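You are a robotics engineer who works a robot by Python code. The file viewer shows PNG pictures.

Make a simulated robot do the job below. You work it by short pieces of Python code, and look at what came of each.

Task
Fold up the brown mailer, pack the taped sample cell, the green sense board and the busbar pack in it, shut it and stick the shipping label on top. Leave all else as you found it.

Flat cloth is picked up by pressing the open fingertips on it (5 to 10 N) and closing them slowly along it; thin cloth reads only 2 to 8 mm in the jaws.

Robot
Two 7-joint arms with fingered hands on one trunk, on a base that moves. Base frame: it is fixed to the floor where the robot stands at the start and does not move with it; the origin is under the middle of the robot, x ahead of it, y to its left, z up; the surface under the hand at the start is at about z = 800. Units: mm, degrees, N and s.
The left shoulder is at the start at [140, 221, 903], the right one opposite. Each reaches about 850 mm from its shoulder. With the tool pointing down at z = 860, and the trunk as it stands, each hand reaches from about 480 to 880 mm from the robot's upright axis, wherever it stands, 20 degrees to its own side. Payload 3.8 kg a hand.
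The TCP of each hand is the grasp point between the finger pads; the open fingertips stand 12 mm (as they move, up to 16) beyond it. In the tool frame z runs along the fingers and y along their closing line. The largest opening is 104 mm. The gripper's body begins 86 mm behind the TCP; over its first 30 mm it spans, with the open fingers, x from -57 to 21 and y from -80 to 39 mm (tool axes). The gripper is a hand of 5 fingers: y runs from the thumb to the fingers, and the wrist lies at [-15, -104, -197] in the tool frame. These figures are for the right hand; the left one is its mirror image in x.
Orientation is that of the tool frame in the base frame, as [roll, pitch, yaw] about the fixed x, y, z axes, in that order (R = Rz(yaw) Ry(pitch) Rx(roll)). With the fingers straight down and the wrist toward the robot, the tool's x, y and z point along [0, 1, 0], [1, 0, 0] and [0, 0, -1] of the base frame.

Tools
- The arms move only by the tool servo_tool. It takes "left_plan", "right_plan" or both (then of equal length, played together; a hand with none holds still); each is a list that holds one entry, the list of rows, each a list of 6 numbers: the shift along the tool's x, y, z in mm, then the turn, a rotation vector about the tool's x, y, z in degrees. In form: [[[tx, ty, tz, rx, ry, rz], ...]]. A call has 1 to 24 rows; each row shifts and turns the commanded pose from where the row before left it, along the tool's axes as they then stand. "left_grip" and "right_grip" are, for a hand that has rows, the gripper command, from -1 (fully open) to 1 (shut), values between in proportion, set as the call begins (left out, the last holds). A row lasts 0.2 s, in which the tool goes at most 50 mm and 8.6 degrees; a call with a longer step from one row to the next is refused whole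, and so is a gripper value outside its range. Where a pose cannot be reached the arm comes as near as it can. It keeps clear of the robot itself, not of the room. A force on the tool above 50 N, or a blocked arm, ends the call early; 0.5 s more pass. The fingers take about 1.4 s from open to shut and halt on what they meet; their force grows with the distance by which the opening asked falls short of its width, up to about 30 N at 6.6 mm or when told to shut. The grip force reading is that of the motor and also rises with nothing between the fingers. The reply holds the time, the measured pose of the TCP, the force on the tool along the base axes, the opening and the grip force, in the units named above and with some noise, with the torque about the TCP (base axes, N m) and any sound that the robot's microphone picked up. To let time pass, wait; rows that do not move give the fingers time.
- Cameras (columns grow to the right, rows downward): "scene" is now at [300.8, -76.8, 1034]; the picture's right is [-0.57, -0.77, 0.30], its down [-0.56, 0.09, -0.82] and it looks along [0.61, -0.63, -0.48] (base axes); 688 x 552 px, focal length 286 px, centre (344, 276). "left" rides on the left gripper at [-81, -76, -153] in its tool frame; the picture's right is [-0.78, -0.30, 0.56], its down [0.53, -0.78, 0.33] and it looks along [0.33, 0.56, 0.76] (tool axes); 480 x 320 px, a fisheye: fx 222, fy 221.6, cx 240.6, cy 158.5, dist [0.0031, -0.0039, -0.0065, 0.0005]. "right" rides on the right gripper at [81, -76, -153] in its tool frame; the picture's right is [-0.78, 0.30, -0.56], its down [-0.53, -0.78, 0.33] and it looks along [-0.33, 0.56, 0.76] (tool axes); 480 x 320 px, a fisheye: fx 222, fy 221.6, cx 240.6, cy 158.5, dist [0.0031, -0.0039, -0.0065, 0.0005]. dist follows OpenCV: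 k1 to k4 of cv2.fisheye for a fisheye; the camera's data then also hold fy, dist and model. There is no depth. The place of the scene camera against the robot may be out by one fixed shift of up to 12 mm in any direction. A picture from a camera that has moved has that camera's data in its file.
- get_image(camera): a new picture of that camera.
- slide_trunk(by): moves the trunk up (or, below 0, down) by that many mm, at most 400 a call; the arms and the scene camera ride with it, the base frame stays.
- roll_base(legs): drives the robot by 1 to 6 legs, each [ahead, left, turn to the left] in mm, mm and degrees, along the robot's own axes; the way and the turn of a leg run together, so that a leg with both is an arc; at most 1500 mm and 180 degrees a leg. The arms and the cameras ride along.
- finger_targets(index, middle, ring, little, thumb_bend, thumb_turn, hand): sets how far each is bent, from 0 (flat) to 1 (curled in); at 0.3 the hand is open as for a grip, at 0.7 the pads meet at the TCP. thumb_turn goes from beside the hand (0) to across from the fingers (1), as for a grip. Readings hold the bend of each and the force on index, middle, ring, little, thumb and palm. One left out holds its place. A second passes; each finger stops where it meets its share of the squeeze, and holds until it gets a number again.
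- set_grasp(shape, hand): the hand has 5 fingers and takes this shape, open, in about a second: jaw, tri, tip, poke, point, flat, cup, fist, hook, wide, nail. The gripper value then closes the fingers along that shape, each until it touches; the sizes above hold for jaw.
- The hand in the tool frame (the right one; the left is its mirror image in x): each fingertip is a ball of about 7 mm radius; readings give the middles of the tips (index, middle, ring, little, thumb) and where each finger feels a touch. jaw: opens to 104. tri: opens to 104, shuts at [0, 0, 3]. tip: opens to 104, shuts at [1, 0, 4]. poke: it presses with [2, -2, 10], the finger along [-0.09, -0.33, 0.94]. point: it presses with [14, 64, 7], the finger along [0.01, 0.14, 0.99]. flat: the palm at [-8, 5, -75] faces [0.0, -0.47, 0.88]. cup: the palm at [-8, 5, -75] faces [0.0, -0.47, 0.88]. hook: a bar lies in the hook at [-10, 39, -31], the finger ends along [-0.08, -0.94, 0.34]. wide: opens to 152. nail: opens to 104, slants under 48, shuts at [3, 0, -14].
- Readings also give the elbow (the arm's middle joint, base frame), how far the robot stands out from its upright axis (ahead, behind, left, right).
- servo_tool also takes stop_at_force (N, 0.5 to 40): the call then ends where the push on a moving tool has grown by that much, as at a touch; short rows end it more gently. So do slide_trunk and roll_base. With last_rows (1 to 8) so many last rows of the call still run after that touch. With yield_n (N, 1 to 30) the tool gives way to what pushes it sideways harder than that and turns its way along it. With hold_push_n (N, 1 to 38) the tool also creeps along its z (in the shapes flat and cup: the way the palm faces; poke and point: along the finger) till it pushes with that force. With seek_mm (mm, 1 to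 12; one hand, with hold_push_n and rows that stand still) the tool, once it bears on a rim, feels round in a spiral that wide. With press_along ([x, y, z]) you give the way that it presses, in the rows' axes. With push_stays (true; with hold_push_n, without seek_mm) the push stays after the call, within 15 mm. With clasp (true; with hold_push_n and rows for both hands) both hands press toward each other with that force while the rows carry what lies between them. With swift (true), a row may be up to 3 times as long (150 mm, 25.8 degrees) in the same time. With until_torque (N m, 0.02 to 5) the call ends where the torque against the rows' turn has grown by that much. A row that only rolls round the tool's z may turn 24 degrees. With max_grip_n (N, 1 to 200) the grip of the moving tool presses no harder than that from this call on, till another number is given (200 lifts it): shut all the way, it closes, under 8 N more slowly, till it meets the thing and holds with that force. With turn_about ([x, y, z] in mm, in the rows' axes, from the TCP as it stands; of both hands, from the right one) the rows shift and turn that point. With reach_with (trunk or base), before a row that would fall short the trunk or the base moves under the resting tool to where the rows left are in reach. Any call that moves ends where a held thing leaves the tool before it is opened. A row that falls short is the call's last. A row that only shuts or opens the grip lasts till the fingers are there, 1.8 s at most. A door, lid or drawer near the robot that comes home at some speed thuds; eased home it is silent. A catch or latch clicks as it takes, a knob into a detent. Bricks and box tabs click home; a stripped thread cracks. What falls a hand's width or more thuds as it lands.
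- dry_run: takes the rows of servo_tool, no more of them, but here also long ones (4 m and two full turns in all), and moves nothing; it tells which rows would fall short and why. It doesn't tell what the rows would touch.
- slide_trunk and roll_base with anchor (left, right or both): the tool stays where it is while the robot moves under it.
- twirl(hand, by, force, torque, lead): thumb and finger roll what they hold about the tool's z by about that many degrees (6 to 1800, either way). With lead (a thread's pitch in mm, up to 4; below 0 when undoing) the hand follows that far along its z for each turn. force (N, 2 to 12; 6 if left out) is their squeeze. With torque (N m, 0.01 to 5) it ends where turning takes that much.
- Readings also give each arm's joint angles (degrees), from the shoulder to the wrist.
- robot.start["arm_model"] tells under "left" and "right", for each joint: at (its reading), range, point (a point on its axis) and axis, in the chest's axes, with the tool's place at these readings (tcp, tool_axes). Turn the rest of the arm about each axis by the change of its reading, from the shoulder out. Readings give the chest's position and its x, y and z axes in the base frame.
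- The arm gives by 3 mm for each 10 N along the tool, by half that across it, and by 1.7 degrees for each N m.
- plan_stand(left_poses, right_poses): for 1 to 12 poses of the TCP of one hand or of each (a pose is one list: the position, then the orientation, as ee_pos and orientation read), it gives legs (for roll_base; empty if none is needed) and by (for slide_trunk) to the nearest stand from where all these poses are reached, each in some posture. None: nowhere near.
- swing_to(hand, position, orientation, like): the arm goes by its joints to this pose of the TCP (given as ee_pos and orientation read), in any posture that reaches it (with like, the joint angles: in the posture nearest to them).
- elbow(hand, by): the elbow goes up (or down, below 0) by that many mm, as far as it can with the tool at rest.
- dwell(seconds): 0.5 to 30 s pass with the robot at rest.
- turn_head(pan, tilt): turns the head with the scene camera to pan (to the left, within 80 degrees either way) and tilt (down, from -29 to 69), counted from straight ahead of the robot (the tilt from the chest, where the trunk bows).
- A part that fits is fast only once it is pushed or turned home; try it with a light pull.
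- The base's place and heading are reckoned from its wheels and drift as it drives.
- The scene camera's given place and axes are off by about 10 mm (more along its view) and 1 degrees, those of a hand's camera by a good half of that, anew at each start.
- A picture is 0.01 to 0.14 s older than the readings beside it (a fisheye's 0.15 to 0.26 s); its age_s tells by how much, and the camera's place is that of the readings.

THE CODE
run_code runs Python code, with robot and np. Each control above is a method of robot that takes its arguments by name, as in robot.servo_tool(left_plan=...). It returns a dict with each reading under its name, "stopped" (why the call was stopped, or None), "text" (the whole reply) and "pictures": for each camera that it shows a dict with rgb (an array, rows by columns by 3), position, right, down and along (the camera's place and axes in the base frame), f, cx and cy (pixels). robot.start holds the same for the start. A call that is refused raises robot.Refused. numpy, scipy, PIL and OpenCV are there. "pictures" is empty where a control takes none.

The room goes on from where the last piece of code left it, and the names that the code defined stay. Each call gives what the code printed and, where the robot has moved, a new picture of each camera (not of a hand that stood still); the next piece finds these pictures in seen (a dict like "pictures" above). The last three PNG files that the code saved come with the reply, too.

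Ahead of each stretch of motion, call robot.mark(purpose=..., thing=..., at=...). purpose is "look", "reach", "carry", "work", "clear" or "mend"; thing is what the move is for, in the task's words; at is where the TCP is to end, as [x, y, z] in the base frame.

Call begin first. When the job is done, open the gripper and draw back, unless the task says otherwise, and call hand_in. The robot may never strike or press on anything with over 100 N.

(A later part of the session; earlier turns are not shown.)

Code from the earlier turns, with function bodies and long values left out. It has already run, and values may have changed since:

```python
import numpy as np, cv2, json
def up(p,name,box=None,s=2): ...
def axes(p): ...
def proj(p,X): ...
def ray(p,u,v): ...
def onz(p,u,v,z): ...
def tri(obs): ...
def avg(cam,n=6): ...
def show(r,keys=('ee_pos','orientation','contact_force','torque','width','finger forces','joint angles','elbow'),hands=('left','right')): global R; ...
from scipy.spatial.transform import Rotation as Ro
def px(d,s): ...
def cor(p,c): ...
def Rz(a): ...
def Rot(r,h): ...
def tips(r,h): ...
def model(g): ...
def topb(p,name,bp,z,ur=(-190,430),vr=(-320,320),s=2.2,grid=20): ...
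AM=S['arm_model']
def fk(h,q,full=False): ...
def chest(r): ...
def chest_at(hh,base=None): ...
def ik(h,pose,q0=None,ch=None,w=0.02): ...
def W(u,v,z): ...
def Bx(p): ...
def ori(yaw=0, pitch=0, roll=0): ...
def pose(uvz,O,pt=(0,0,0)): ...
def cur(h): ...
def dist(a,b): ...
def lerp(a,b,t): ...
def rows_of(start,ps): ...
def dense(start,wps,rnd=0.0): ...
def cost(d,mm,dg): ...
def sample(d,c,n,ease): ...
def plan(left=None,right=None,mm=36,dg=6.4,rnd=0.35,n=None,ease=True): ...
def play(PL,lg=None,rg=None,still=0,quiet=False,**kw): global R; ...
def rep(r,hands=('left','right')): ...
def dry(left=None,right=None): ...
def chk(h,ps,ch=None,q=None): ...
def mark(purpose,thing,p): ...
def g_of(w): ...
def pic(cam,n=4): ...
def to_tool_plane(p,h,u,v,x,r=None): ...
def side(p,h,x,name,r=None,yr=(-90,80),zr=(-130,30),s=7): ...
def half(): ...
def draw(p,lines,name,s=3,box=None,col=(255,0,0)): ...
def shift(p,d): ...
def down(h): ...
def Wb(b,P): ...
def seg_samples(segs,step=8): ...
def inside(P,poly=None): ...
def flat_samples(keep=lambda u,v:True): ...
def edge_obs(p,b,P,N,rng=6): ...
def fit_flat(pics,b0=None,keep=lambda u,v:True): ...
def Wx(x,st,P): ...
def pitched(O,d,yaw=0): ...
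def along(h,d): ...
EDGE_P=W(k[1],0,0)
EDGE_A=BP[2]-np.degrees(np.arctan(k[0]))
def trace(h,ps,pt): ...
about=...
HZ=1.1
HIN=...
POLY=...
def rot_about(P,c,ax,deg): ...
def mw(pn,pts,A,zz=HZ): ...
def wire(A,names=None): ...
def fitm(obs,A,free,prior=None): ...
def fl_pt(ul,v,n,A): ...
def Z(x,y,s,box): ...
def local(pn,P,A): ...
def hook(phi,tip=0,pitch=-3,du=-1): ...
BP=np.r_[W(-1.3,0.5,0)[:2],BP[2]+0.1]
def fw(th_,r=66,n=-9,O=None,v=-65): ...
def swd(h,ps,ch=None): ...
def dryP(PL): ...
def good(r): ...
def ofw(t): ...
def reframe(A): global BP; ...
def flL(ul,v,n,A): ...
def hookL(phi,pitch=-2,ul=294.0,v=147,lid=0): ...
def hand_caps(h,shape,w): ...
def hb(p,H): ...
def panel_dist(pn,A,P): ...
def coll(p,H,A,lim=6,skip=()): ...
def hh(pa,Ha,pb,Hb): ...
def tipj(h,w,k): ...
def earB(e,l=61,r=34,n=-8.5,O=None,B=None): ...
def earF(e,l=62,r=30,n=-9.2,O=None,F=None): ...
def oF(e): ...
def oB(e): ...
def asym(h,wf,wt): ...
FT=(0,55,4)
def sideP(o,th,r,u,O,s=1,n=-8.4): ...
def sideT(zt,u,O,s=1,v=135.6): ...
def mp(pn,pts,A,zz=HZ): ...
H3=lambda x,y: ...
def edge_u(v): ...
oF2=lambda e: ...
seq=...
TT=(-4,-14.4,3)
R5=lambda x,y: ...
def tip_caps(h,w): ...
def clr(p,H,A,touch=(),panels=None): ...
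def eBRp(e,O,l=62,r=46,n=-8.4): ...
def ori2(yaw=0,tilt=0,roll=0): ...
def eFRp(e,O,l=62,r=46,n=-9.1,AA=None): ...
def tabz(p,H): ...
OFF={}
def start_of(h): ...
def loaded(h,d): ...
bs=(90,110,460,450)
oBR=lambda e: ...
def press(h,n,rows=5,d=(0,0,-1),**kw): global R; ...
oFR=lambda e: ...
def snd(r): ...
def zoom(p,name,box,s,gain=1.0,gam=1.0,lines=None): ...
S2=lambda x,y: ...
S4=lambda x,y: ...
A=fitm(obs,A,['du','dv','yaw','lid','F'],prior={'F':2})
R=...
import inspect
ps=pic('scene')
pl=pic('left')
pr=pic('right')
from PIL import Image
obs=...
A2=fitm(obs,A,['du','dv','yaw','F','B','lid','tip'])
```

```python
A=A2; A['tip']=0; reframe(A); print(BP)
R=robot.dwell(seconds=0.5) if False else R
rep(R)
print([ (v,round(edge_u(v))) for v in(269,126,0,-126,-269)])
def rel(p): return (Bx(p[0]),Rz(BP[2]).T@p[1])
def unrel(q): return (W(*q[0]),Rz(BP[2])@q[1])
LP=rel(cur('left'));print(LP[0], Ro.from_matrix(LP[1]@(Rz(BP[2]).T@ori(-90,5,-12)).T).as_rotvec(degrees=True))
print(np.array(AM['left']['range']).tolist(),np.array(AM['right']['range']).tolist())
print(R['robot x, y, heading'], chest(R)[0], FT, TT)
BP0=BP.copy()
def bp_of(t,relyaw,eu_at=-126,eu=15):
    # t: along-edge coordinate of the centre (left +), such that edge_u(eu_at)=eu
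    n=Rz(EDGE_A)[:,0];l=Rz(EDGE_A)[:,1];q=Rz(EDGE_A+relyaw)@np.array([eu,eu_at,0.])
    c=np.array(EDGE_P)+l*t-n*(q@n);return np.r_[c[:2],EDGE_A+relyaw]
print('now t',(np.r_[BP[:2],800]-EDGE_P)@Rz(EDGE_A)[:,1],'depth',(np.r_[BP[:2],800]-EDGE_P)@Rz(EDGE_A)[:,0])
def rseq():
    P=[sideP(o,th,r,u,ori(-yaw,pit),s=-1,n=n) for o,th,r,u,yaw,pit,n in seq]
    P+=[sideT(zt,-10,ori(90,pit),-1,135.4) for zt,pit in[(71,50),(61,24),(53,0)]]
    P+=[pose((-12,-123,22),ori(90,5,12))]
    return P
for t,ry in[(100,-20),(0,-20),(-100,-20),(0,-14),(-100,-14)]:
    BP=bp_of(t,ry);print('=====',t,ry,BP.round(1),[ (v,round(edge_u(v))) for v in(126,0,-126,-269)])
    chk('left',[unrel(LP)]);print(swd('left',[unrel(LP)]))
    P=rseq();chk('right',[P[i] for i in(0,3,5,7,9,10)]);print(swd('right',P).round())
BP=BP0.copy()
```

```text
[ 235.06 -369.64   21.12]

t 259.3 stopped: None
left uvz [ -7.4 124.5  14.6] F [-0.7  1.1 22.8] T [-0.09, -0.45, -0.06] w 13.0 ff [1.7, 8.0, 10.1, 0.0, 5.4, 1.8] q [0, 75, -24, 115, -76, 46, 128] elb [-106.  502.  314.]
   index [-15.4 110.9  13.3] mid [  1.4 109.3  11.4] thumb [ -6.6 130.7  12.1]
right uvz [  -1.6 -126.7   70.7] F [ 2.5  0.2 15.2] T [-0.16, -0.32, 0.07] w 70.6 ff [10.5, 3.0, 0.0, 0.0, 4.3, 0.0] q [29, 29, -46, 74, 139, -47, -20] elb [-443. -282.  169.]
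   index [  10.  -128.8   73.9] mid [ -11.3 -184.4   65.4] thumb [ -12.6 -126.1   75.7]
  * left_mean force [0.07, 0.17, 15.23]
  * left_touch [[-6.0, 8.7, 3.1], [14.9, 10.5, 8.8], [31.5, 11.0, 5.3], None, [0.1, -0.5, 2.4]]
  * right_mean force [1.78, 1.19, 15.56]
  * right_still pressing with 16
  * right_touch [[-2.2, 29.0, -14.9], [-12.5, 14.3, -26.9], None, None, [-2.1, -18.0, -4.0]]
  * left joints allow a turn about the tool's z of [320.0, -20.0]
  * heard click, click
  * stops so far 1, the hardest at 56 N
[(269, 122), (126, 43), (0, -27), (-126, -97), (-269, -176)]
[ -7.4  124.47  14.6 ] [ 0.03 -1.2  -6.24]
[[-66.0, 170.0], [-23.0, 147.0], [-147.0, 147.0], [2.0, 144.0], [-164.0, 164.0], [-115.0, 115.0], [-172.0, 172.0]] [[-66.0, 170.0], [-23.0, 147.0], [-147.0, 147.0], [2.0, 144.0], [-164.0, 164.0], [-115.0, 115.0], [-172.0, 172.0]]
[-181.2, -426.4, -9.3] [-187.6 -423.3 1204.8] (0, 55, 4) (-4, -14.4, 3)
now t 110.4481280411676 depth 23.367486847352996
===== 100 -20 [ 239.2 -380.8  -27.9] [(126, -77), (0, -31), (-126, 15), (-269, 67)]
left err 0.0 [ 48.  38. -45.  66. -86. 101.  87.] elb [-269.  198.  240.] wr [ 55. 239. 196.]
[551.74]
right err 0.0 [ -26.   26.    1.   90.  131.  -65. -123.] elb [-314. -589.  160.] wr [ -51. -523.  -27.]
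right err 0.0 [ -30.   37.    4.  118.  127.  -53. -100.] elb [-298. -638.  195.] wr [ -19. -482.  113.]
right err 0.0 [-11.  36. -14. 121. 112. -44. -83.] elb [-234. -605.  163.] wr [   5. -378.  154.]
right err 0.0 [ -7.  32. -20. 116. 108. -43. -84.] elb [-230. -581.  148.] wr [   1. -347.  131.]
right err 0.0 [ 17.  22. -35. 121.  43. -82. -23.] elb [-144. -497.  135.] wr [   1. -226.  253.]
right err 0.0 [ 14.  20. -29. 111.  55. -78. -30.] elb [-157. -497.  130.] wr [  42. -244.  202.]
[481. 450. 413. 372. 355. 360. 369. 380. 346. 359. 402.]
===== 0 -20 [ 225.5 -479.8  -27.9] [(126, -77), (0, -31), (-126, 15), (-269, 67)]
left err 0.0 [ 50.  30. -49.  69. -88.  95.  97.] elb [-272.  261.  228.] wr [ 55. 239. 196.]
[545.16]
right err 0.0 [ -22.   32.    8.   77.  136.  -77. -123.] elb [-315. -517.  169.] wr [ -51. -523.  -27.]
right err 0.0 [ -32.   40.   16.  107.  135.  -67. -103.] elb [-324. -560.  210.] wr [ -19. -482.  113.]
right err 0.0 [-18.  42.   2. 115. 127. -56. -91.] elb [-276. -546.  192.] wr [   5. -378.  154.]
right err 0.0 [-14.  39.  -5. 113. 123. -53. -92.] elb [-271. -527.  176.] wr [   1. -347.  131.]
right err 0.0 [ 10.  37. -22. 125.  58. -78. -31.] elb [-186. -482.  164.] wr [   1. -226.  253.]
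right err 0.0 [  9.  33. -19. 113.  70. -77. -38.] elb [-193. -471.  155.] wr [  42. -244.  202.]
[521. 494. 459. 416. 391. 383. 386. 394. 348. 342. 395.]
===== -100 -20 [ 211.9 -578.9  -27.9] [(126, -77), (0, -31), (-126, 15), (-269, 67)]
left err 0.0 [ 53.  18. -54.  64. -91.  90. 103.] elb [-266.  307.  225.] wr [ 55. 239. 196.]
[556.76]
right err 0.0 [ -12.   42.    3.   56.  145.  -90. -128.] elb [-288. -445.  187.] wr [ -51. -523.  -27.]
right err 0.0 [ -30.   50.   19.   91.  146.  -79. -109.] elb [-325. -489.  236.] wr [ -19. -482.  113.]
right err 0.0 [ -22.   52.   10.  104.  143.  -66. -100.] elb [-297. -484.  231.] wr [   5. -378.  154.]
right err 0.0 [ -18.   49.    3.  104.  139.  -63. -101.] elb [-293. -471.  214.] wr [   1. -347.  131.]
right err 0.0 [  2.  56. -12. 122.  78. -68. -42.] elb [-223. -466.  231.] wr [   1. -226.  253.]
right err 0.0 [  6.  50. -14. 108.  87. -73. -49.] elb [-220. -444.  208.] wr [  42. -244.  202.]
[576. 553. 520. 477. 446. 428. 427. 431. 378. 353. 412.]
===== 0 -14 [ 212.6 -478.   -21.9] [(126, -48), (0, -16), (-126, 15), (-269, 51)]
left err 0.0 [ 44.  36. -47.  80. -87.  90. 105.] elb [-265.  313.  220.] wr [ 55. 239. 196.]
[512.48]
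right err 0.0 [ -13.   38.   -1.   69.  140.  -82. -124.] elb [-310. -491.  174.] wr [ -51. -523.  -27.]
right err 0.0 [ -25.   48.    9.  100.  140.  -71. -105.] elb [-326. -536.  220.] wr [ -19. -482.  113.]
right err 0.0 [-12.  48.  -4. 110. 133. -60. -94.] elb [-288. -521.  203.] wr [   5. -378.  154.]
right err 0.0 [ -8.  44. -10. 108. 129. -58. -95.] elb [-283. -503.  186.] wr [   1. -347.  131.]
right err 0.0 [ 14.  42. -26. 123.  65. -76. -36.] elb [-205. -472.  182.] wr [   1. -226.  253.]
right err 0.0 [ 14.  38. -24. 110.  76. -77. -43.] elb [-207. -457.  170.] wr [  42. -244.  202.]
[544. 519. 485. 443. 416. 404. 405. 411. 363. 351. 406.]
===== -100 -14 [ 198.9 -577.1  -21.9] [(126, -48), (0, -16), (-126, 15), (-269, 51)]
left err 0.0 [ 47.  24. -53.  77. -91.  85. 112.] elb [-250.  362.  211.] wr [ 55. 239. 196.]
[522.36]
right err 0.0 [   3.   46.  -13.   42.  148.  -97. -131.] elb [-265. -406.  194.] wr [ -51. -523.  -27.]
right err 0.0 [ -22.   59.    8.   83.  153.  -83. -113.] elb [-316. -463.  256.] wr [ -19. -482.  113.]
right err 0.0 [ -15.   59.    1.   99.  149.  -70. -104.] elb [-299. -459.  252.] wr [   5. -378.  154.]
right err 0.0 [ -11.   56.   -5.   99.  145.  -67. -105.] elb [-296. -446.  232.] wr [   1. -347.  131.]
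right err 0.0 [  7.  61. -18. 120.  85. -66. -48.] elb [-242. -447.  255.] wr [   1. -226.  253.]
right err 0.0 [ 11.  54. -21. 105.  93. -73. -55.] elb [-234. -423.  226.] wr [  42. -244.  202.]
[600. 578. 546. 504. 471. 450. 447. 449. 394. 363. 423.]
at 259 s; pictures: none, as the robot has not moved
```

```python
BP0=BP.copy();BP1=bp_of(0,-20,-126,6);print(BP1)
A.update(flL=0,eFR=78,eBR=78)
Lp=about(shift(cur('left'),(0,0,1.5)),LP[0],(0,0,1),6);LP2=rel(Lp)
RP0=rel(cur('right'))
HN=hand_caps('right','nail',46);HJ=hand_caps('right','jaw',97)
BP=BP1.copy();print([ (v,round(edge_u(v))) for v in(126,0,-126,-269)])
seqR=[(0,0,57,-20,78,52,-26),(10,8,57,-20,80,52,-20),(25,12,57,-18,82,52,-14),(45,12,58,-16,85,50,-8.4),(68,12,59,-13,88,50,-8.4),(90,12,60,-10,90,50,-8.4),(91,30,57,-10,90,50,-8.4)]
PS=[sideP(o,th,r,u,ori(yaw,pit),s=-1,n=n) for o,th,r,u,yaw,pit,n in seqR]
for p,s_ in zip(PS,seqR): print(Bx(p[0]).round(),coll(p,HJ,dict(A,oR=s_[0],aR=s_[1]/2,iR=s_[1]/2),12))
pre=shift(PS[0],(-5,-48,25));print('pre',Bx(pre[0]).round(),coll(pre,HJ,A,25),'|',coll(pre,HN,A,25))
PRE=rel(pre);BP=BP0.copy()
def moving(n):
    global BP
    Ls=[];Rs=[];k0=3
    key=[(RP0[0]+[0,0,-4.5],RP0[1]),(RP0[0]+[0,-6,32],RP0[1]),lerp((RP0[0]+[-15,-190,40],RP0[1]),(RP0[0]+[-15,-190,40],PRE[1]),0.55),PRE]
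    d=dense(key[0],key[1:],0.35);c=cost(d,24,6.0);Rr=sample(d,c,n,True)
    for i in range(n):
        t=np.clip((i+1-k0)/(n-k0),0,1);s=t*t*(3-2*t)*0.6+t*0.4
        BP=BP0+(BP1-BP0)*s;Ls.append(unrel(LP2));Rs.append(unrel(Rr[i]))
        print(i,Bx(Rs[-1][0]).round(),coll(Rs[-1],HN,A,15))
    BP=BP0.copy();return dict(left=Ls,right=Rs)
PLm=moving(23)
for h in PLm: print(h,np.round(np.max([dist(a,b) for a,b in zip(PLm[h][:-1],PLm[h][1:])],0),1))
dryP(PLm)
```

```text
[ 233.91 -480.98  -27.86]
[(126, -86), (0, -40), (-126, 6), (-269, 58)]
[ -28. -305.  -66.] iR-index:3 iR-indexT:9 iR-little:8 iR-littleT:6 iR-middle:5 iR-middleT:9 iR-ring:5 iR-ringT:6
[ -26. -307.  -26.] iR-index:5 iR-indexT:7 iR-littleT:8 iR-middle:7 iR-middleT:8 iR-ring:7 iR-ringT:8
[ -23. -294.   20.] iR-index:5 iR-indexT:5 iR-littleT:9 iR-middle:6 iR-middleT:6 iR-ring:8 iR-ringT:8
[ -19. -263.   66.] iR-index:4 iR-indexT:-0 iR-littleT:9 iR-middle:5 iR-middleT:1 iR-ring:8 iR-ringT:3
[ -14. -215.   98.] iR-index:10 iR-indexT:0 iR-middle:10 iR-middleT:0 iR-ringT:4
[ -10. -160.  107.] iR-indexT:1 iR-middleT:0 iR-ringT:4
[ -10. -140.  100.] iR-indexT:1 iR-middleT:0 iR-ringT:5
pre [ -33. -353.  -41.] iR-indexT:19 iR-middleT:22 | 
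0 [  -2. -129.   78.] eFR-thumb:5 eFR-thumbT:-4 eBR-indexT:7
1 [  -2. -131.   91.] eFR-thumb:12 eFR-thumbT:8
2 [  -2. -141.   98.] 
3 [  -3. -155.  101.] 
4 [  -5. -169.  103.] 
5 [  -6. -184.  105.] 
6 [  -7. -201.  106.] 
7 [  -9. -219.  106.] 
8 [ -10. -237.  107.] 
9 [ -12. -257.  108.] 
10 [ -13. -276.  107.] 
11 [ -15. -292.  103.] 
12 [ -17. -306.   95.] 
13 [ -19. -317.   84.] 
14 [ -21. -325.   70.] 
15 [ -23. -331.   53.] 
16 [ -25. -335.   36.] 
17 [ -26. -338.   21.] 
18 [ -28. -342.    7.] 
19 [ -29. -345.   -6.] 
20 [ -30. -348.  -18.] 
21 [ -32. -351.  -30.] 
22 [ -33. -353.  -41.] 
left [10.2  3.2]
right [29.8  5.5]
23 rows; every row is in reach
left shoulder-wrist 372 543; right shoulder-wrist 511 527;
at 259 s; pictures: scene
```

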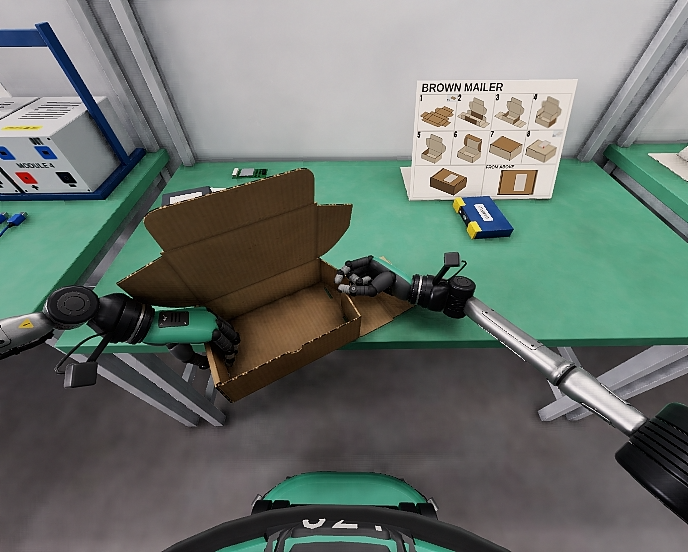

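```python
loaded('left',(0,0,-7))
mark('work','brown mailer',Lp)
c0=cur('left')
PL=dict(left=[shift(c0,(0,0,-3)),lerp(shift(c0,(0,0,1)),Lp,0.3),lerp(c0,Lp,0.7),Lp])
r=play(PL,lg=1,max_grip_n=6);rep(r,['right'])
```

```text
left err [2.5 1.1]; 
t 260.5 stopped: None
left uvz [ -9.2 126.1  15.7] F [-1.7 -3.6  6.6] T [0.26, -0.27, -0.28] w 12.2 ff [1.2, 3.3, 1.1, 1.5, 3.6, 4.3] q [-3, 78, -24, 118, -77, 40, 135] elb [-106.  504.  324.]
   index [-15.8 110.7  13.8] mid [  0.7 110.2  11.6] thumb [ -9.  132.5  13.3]
  * left_touch [[-5.4, 9.3, 3.1], [14.7, 13.7, 9.4], [29.0, 10.6, 2.9], [48.1, 13.8, -73.4], [-0.6, -0.7, 2.5]]
  * right_still pressing with 16
  * right_touch [[-2.0, 28.7, -14.5], [-12.9, 13.0, -27.1], None, None, [-1.9, -18.0, -3.5]]
  * left joints allow a turn about the tool's z of [320.0, -20.0]
  * stops so far 1, the hardest at 56 N

t 260.5 stopped: None
right uvz [  -1.3 -127.    70.7] F [ 0.7  0.6 15.3] T [-0.17, -0.34, 0.03] w 70.6 ff [10.7, 3.1, 0.1, 0.0, 4.1, 0.1] q [29, 29, -46, 75, 139, -47, -20] elb [-441. -281.  168.]
   index [   8.7 -129.5   74.3] mid [ -11.1 -184.7   65.3] thumb [ -12.2 -126.4   75.8]
  * left_touch [[-5.4, 9.3, 3.1], [14.7, 13.7, 9.4], [29.0, 10.6, 2.9], [48.1, 13.8, -73.4], [-0.6, -0.7, 2.5]]
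  * right_still pressing with 16
  * right_touch [[-2.0, 28.7, -14.5], [-12.9, 13.0, -27.1], None, None, [-1.9, -18.0, -3.5]]
  * left joints allow a turn about the tool's z of [320.0, -20.0]
  * stops so far 1, the hardest at 56 N
at 261 s; pictures: scene, left
```

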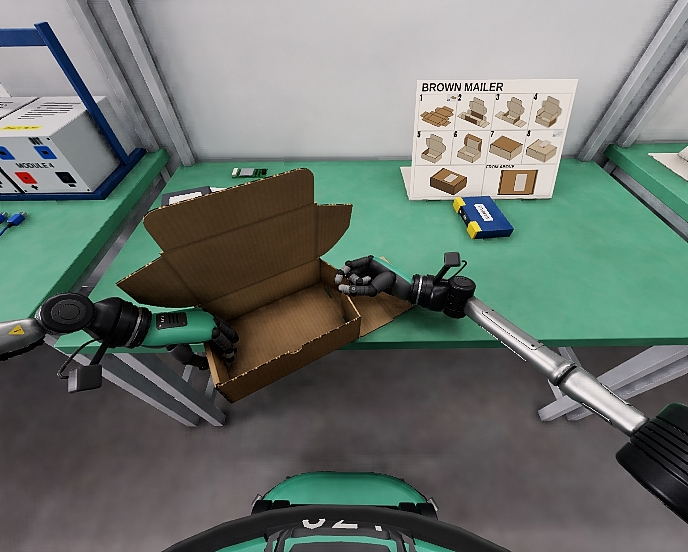

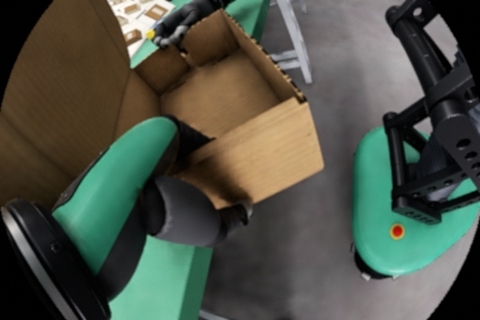

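```python
LP2=rel(shift(cur('left'),(0,0,1.0)));RP0=rel(cur('right'))
PRE=(PRE[0]+[-2,-10,3],PRE[1])
import io,contextlib
with contextlib.redirect_stdout(io.StringIO()): PLm=moving(22)
r0=shift(cur('right'),(0,0,-4.5));OFF['left']=(R,(0,0,-2));OFF['right']=(R,(0,0,-4.5))
PLm=dict(left=[unrel(LP2)]*2+PLm['left'],right=[r0,shift(r0,(0,0,2))]+PLm['right'])
if dryP(PLm):
    mark('carry','brown mailer',PLm['left'][-1])
    r=play(PLm,lg=1,max_grip_n=200);snd(r)
    BP=BP1.copy();rep(r)
    ps=pic('scene');draw(ps,wire(A),'w.png',3,(200,120,660,480))
```

```text
24 rows; every row is in reach
left shoulder-wrist 370 540; right shoulder-wrist 512 532; 
left err [150.3  48.8]; right err [404.1  87.5]; 
t 262.0 stopped: stopped in row 6 (right hand): the held thing left the tool; the commanded pose is now the measured one
left uvz [ -6.  126.6  16.7] F [ 0.5 -0.3  0.8] T [0.01, -0.11, -0.08] w 9.2 ff [14.5, 6.3, 3.0, 1.2, 24.3, 2.7] q [-3, 79, -24, 118, -77, 40, 135] elb [-106.  508.  331.]
   index [-11.5 112.9  14.6] mid [  3.8 112.   13. ] thumb [ -7.2 130.1  13.9]
right uvz [  -0.4 -132.2   87.3] F [-0.4  0.1  0. ] T [0.0, -0.01, -0.01] w 70.7 ff [0.0, 0.0, 0.1, 0.0, 0.1, 0.0] q [30, 32, -46, 78, 138, -46, -17] elb [-449. -291.  176.]
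   index [  13.1 -134.5   89.1] mid [ -10.1 -189.9   82.4] thumb [ -14.5 -131.8   89.3]
  * left_touch [[-6.0, 9.7, 3.2], [10.0, 8.9, 1.8], [27.0, 9.4, -1.5], [42.2, 9.1, -13.2], [0.1, 0.0, 2.3]]
  * left joints allow a turn about the tool's z of [320.0, -20.0]
  * right joints allow a turn about the tool's z of [140.0, -60.0]
  * stops so far 1, the hardest at 56 N
  * stopped in row 6 (right hand) the held thing left the tool; the commanded pose is now the measured one
SOUND: []

t 262.0 stopped: stopped in row 6 (right hand): the held thing left the tool; the commanded pose is now the measured one
left uvz [-150.5  177.5   16.7] F [0.6 0.2 0.8] T [0.01, -0.11, -0.08] w 9.2 ff [14.5, 6.3, 3.0, 1.2, 24.3, 2.7] q [-3, 79, -24, 118, -77, 40, 135] elb [-504.  353.  331.]
   index [-143.8  164.4   14.6] mid [-133.   175.3   13. ] thumb [-154.   178.9   13.9]
right uvz [48.4 11.9 87.3] F [-0.4 -0.2  0. ] T [0.0, -0.01, -0.01] w 70.7 ff [0.0, 0.0, 0.1, 0.0, 0.1, 0.0] q [30, 32, -46, 78, 138, -46, -17] elb [-126. -431.  176.]
   index [59.  20.6 89.1] mid [ 85.7 -33.3  82.4] thumb [38.9  1.5 89.3]
  * left_touch [[-6.0, 9.7, 3.2], [10.0, 8.9, 1.8], [27.0, 9.4, -1.5], [42.2, 9.1, -13.2], [0.1, 0.0, 2.3]]
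  * left joints allow a turn about the tool's z of [320.0, -20.0]
  * right joints allow a turn about the tool's z of [140.0, -60.0]
  * stops so far 1, the hardest at 56 N
  * stopped in row 6 (right hand) the held thing left the tool; the commanded pose is now the measured one
at 262 s; pictures: scene, right, w.png
```

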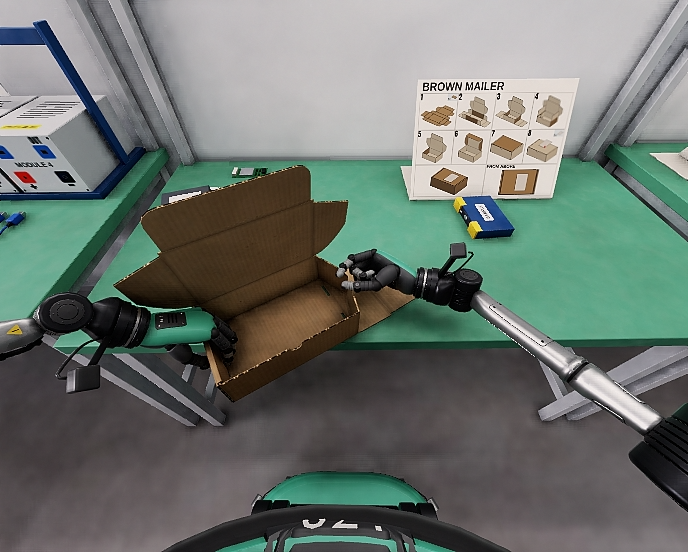

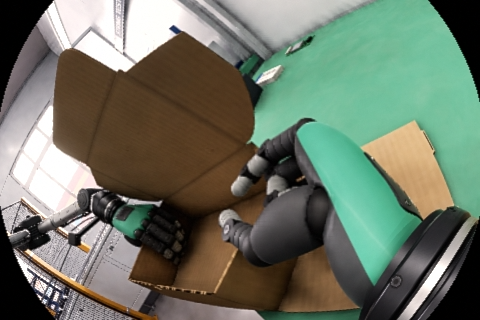

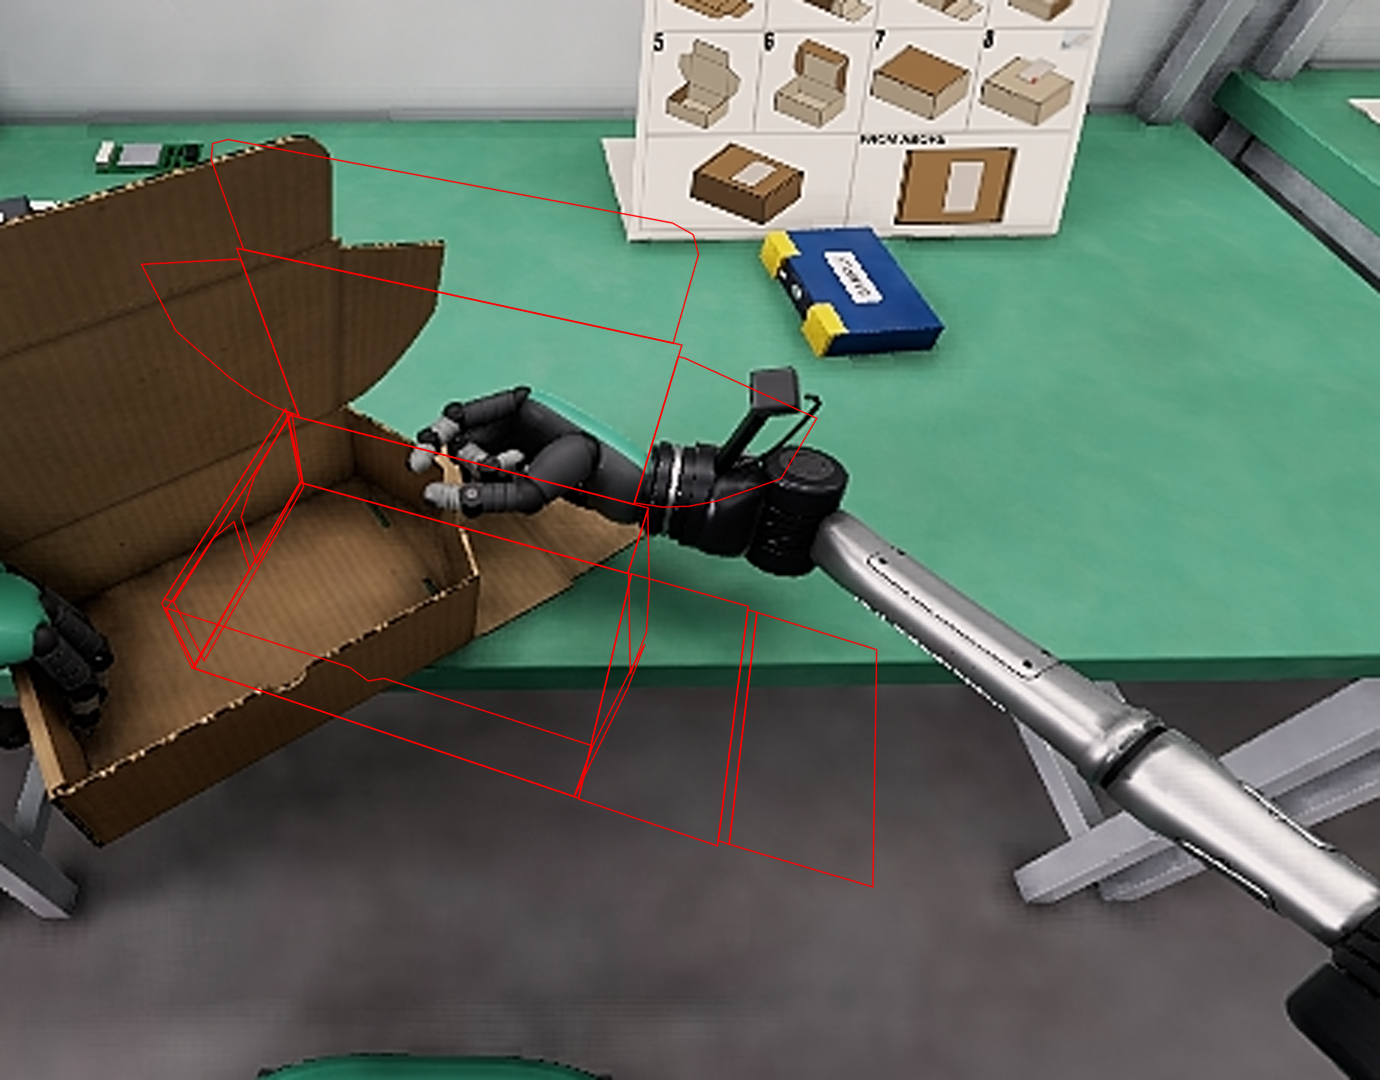

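```python
BP=BP0.copy();pr=pic('right');pl=pic('left')
im=draw(ps,wire(A),'w.png',4,bs);draw(pr,wire(A),'r.png',3)
zoom(ps,'z.png',bs,4,1.3,0.8)
```

```text
at 262 s; pictures: w.png, r.png, z.png
```

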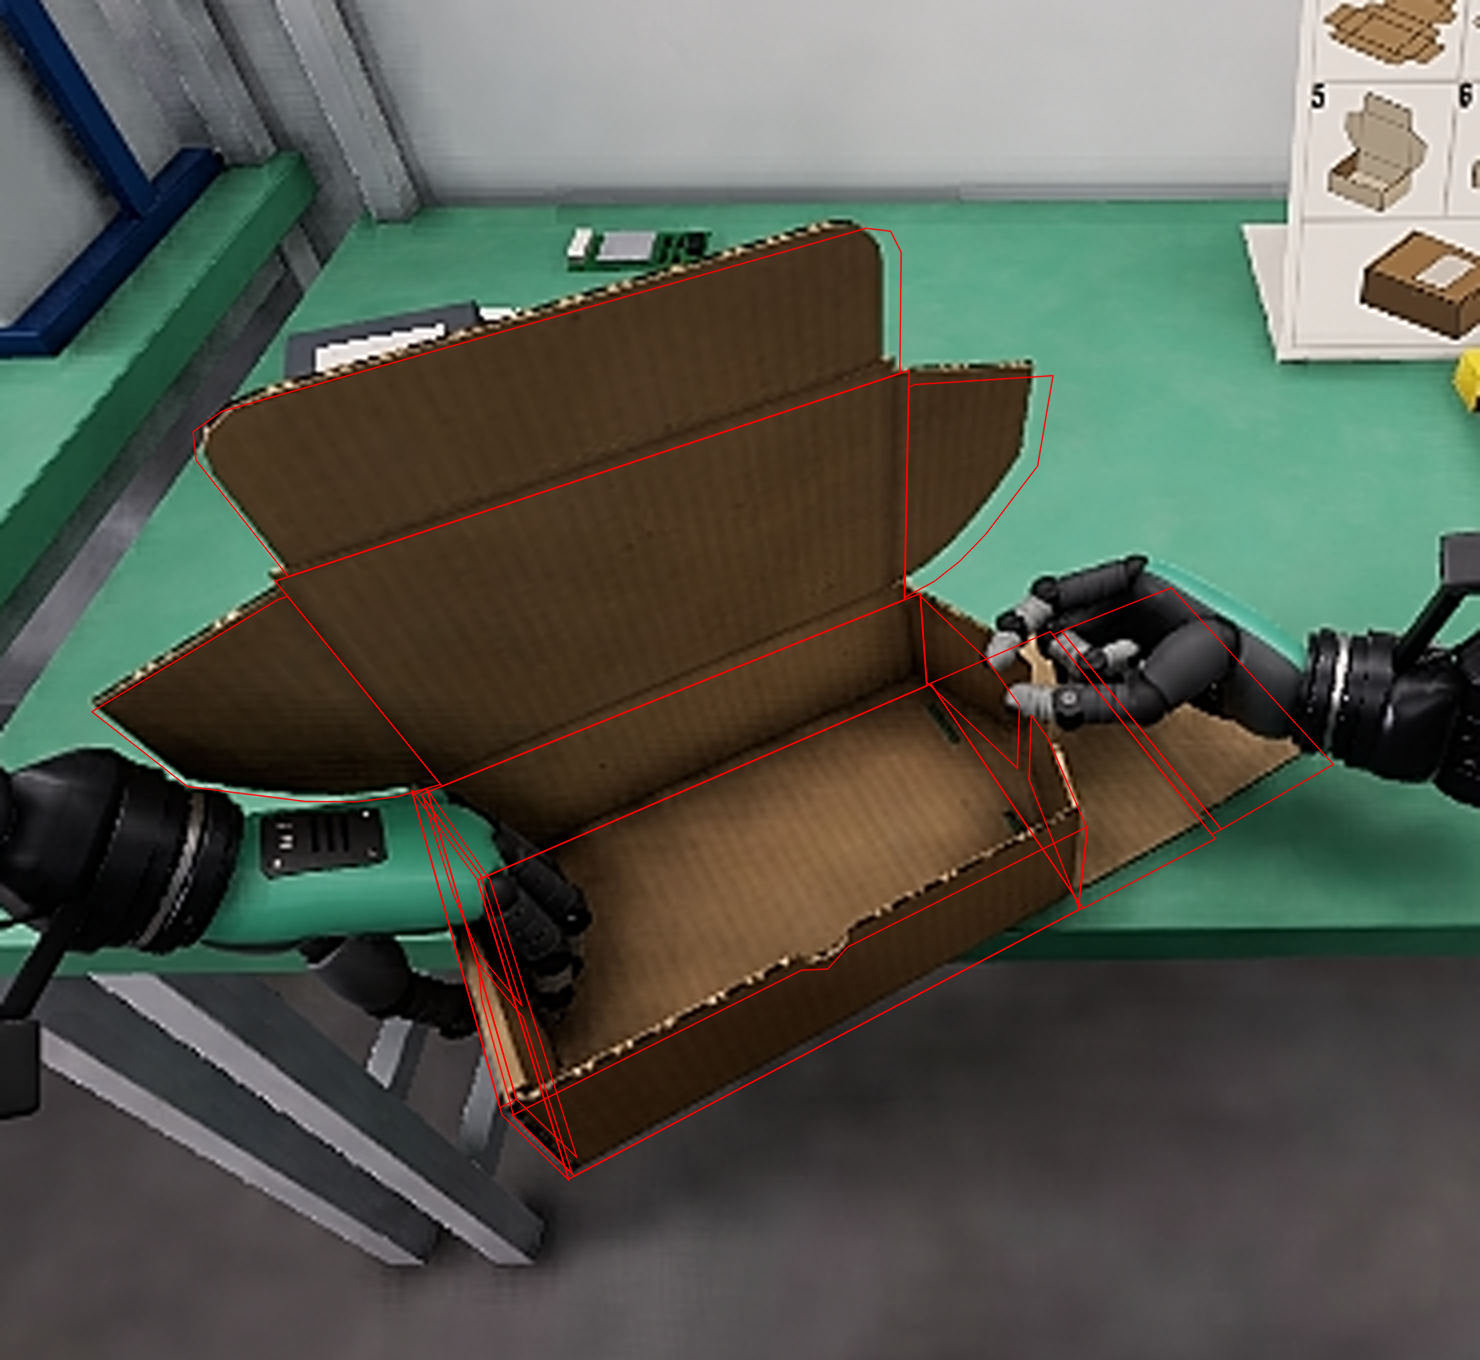

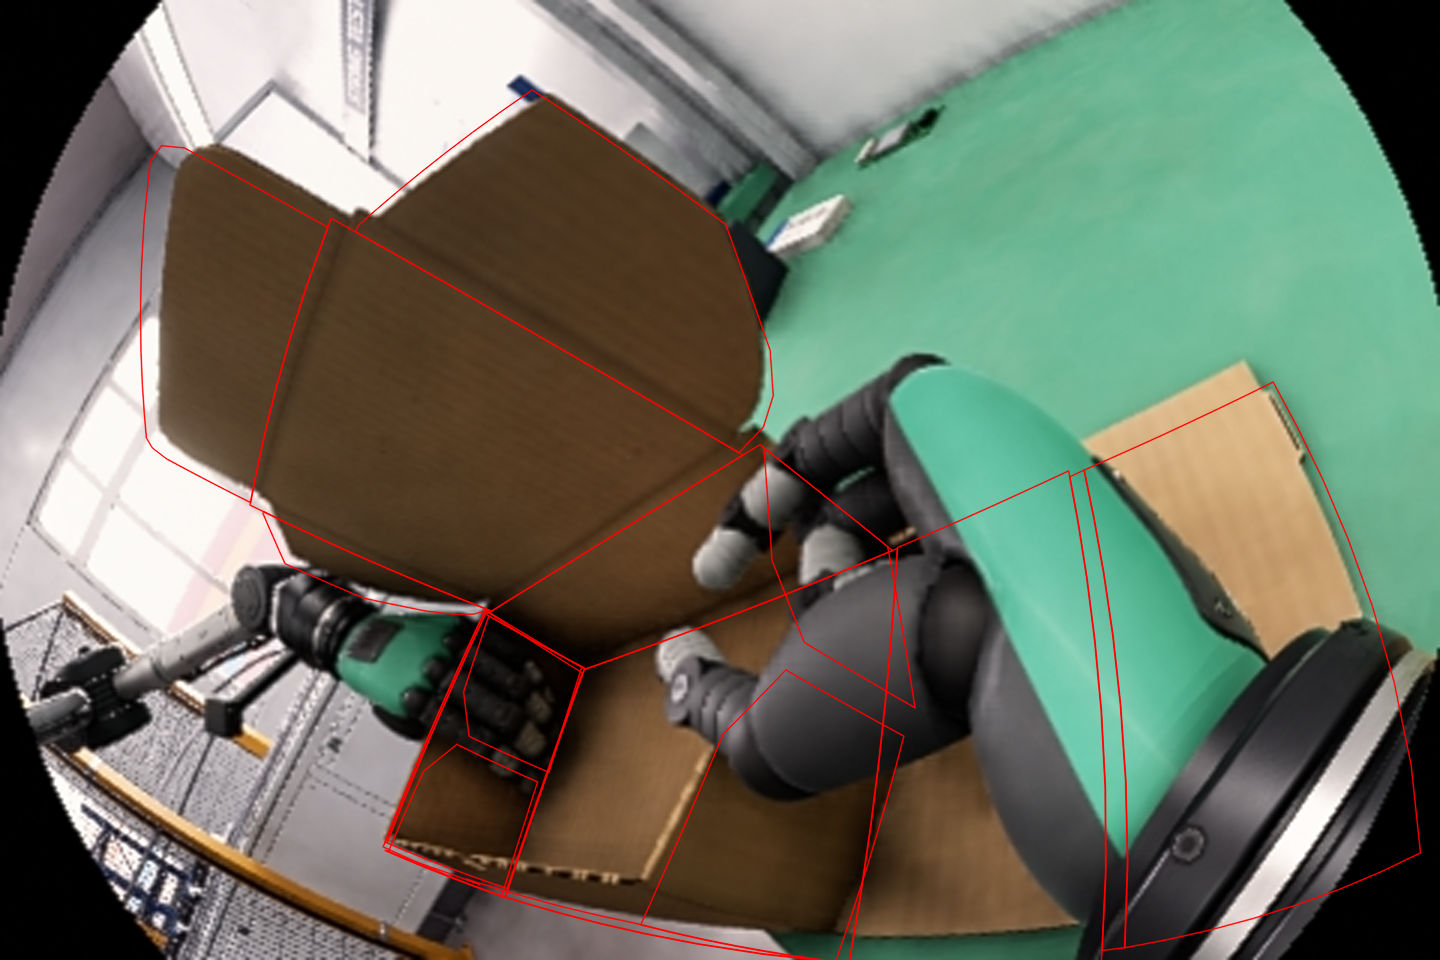

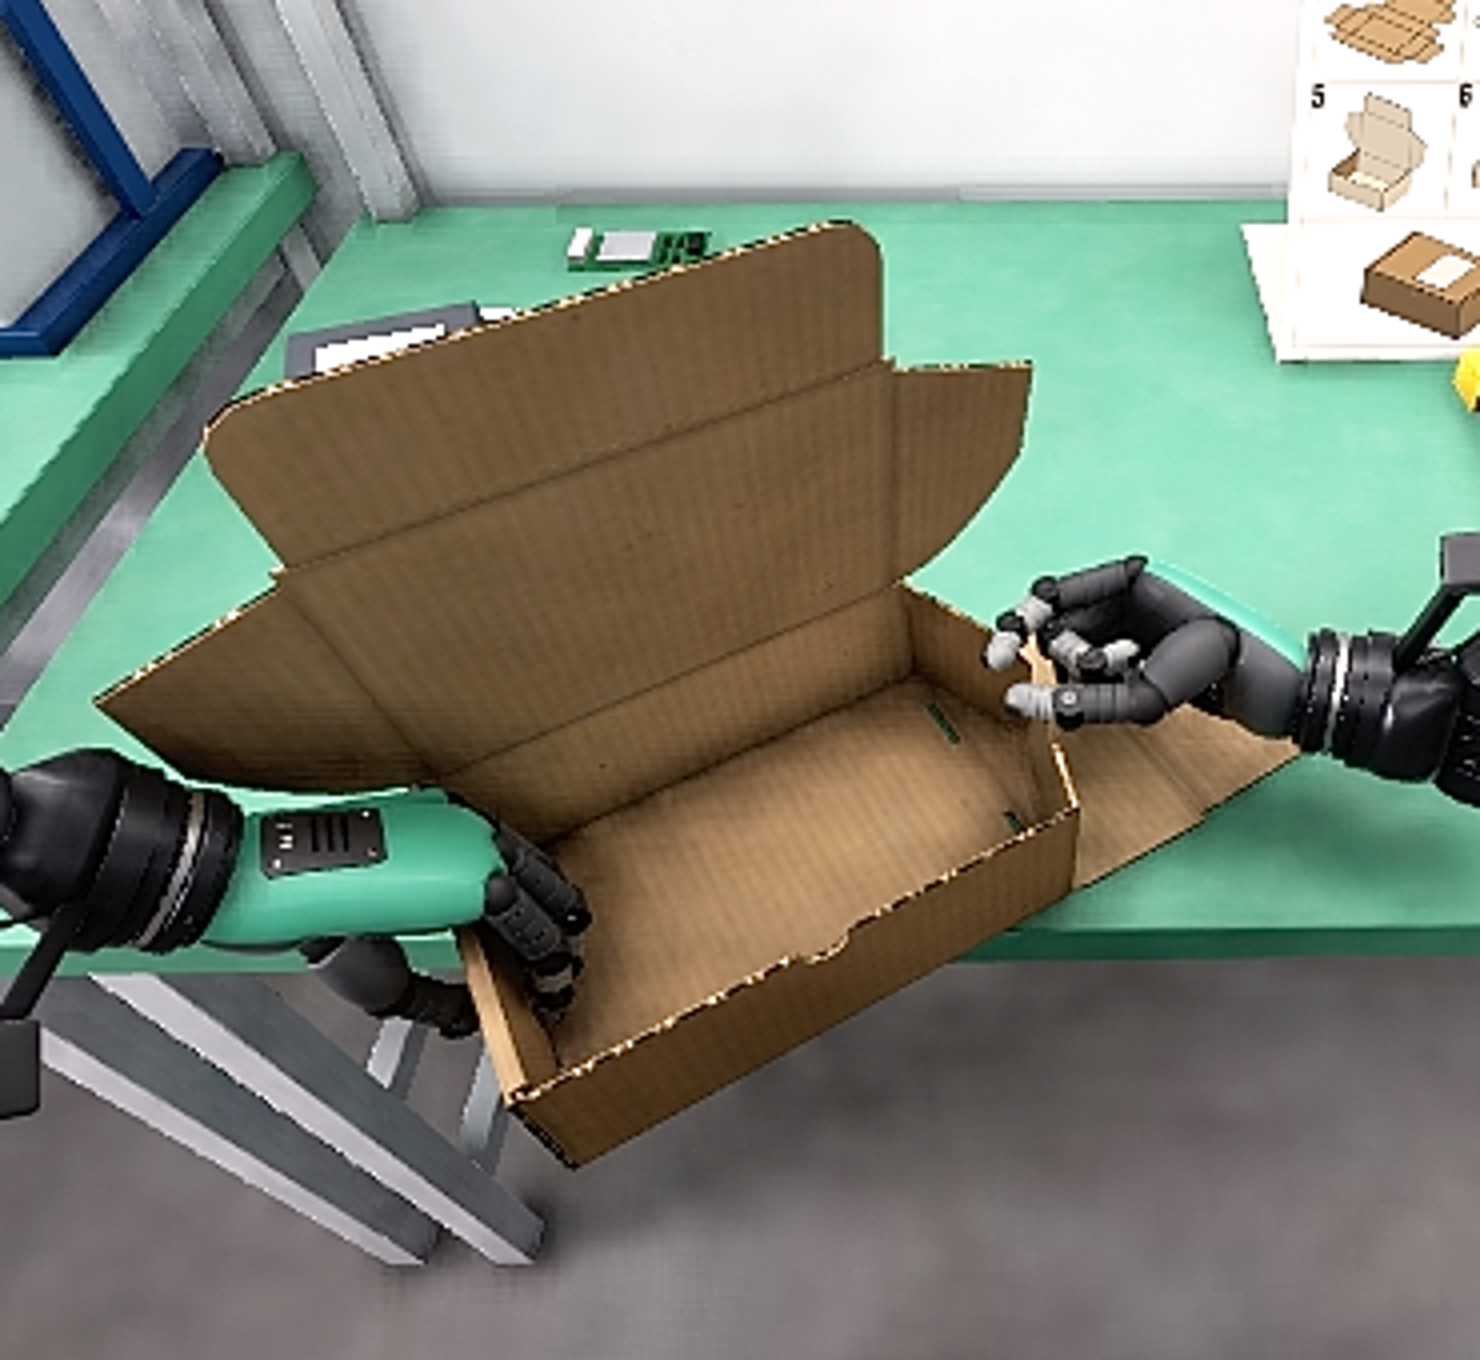

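```python
_mp0=mp
def mp(pn,pts,A,zz=HZ):
    P=_mp0(pn,pts,A,zz)
    if A.get('rollu'): P=rot_about(P,np.array([0,126.,0]),np.array([-1.,0,0]),A['rollu'])
    if A.get('pitv'): P=rot_about(P,np.array([0,0.,0]),np.array([0,1.,0]),A['pitv'])
    return P
obs=[(ps,'F',(-160,124),S4(510,1100)),(ps,'F',(-81.5,124),S4(576,1166)),(ps,'F',(-160,-124),S4(1076,806)),(ps,'F',(-81.5,-124),S4(1072,889)),
(ps,'B',(160,-124),S4(902,580)),(ps,'B',(81.5,-124),S4(915,676)),(ps,'lid',(322,115),S4(271,575)),(ps,'lid',(322,-115),S4(890,360)),
(ps,'flL',(290,185),S4(96,703)),(ps,'flR',(290,-185),S4(1031,363)),(ps,'oR',(-82,-206),S4(1202,817)),
(pr,'iR',(76,-288.5),H3(1245,362)),(pr,'F',(-160,124),H3(388,843)),(pr,'F',(-160,-124),H3(643,880)),(pr,'lid',(322,-115),H3(358,209)),(pr,'flR',(290,-185),H3(550,95)),(pr,'B',(160,-124),H3(752,428))]
A2=fitm(obs,A,['du','dv','yaw','F','B','lid','rollu','pitv','oR'],prior=dict(oR=2))
zoom(ps,'z.png',(300,240,400,340),12,1.3,0.8)
for e in(60,70,80):
    B=dict(A2,eFR=e,eBR=e);print(e,[((proj(ps,mw(k,[q],B)[0])-[300,240]+.5)*12).round() for k,q in[('eFR',(-155,-177)),('eFR',(-85,-201)),('eBR',(155,-177)),('eBR',(142,-201))]])
```

```text
{'du': 6.9, 'dv': 1.3, 'yaw': 1.5, 'F': 88.2, 'B': 91.5, 'lid': 11.0, 'rollu': 0.0, 'pitv': 0.9, 'oR': 0.1} res [0.1, 0.4, -0.8, -0.1, -0.1, -0.2, -0.9, 0.6, 0.3, 0.5, -0.5, 0.3, -1.2, 0.3, 0.0, -0.1, -2.9, 1.6, 0.0, 0.2, 0.0, 0.3, 1.7, -0.4, -0.8, -0.3, 0.1, -0.1, -1.2, -0.2, 1.3, -2.8, 3.1, -0.3]
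60 [array([688., 588.]), array([664., 717.]), array([457., 317.]), array([581., 418.])]
70 [array([630., 593.]), array([589., 723.]), array([426., 351.]), array([537., 469.])]
80 [array([573., 606.]), array([517., 741.]), array([387., 381.]), array([482., 514.])]
at 262 s; pictures: z.png
```

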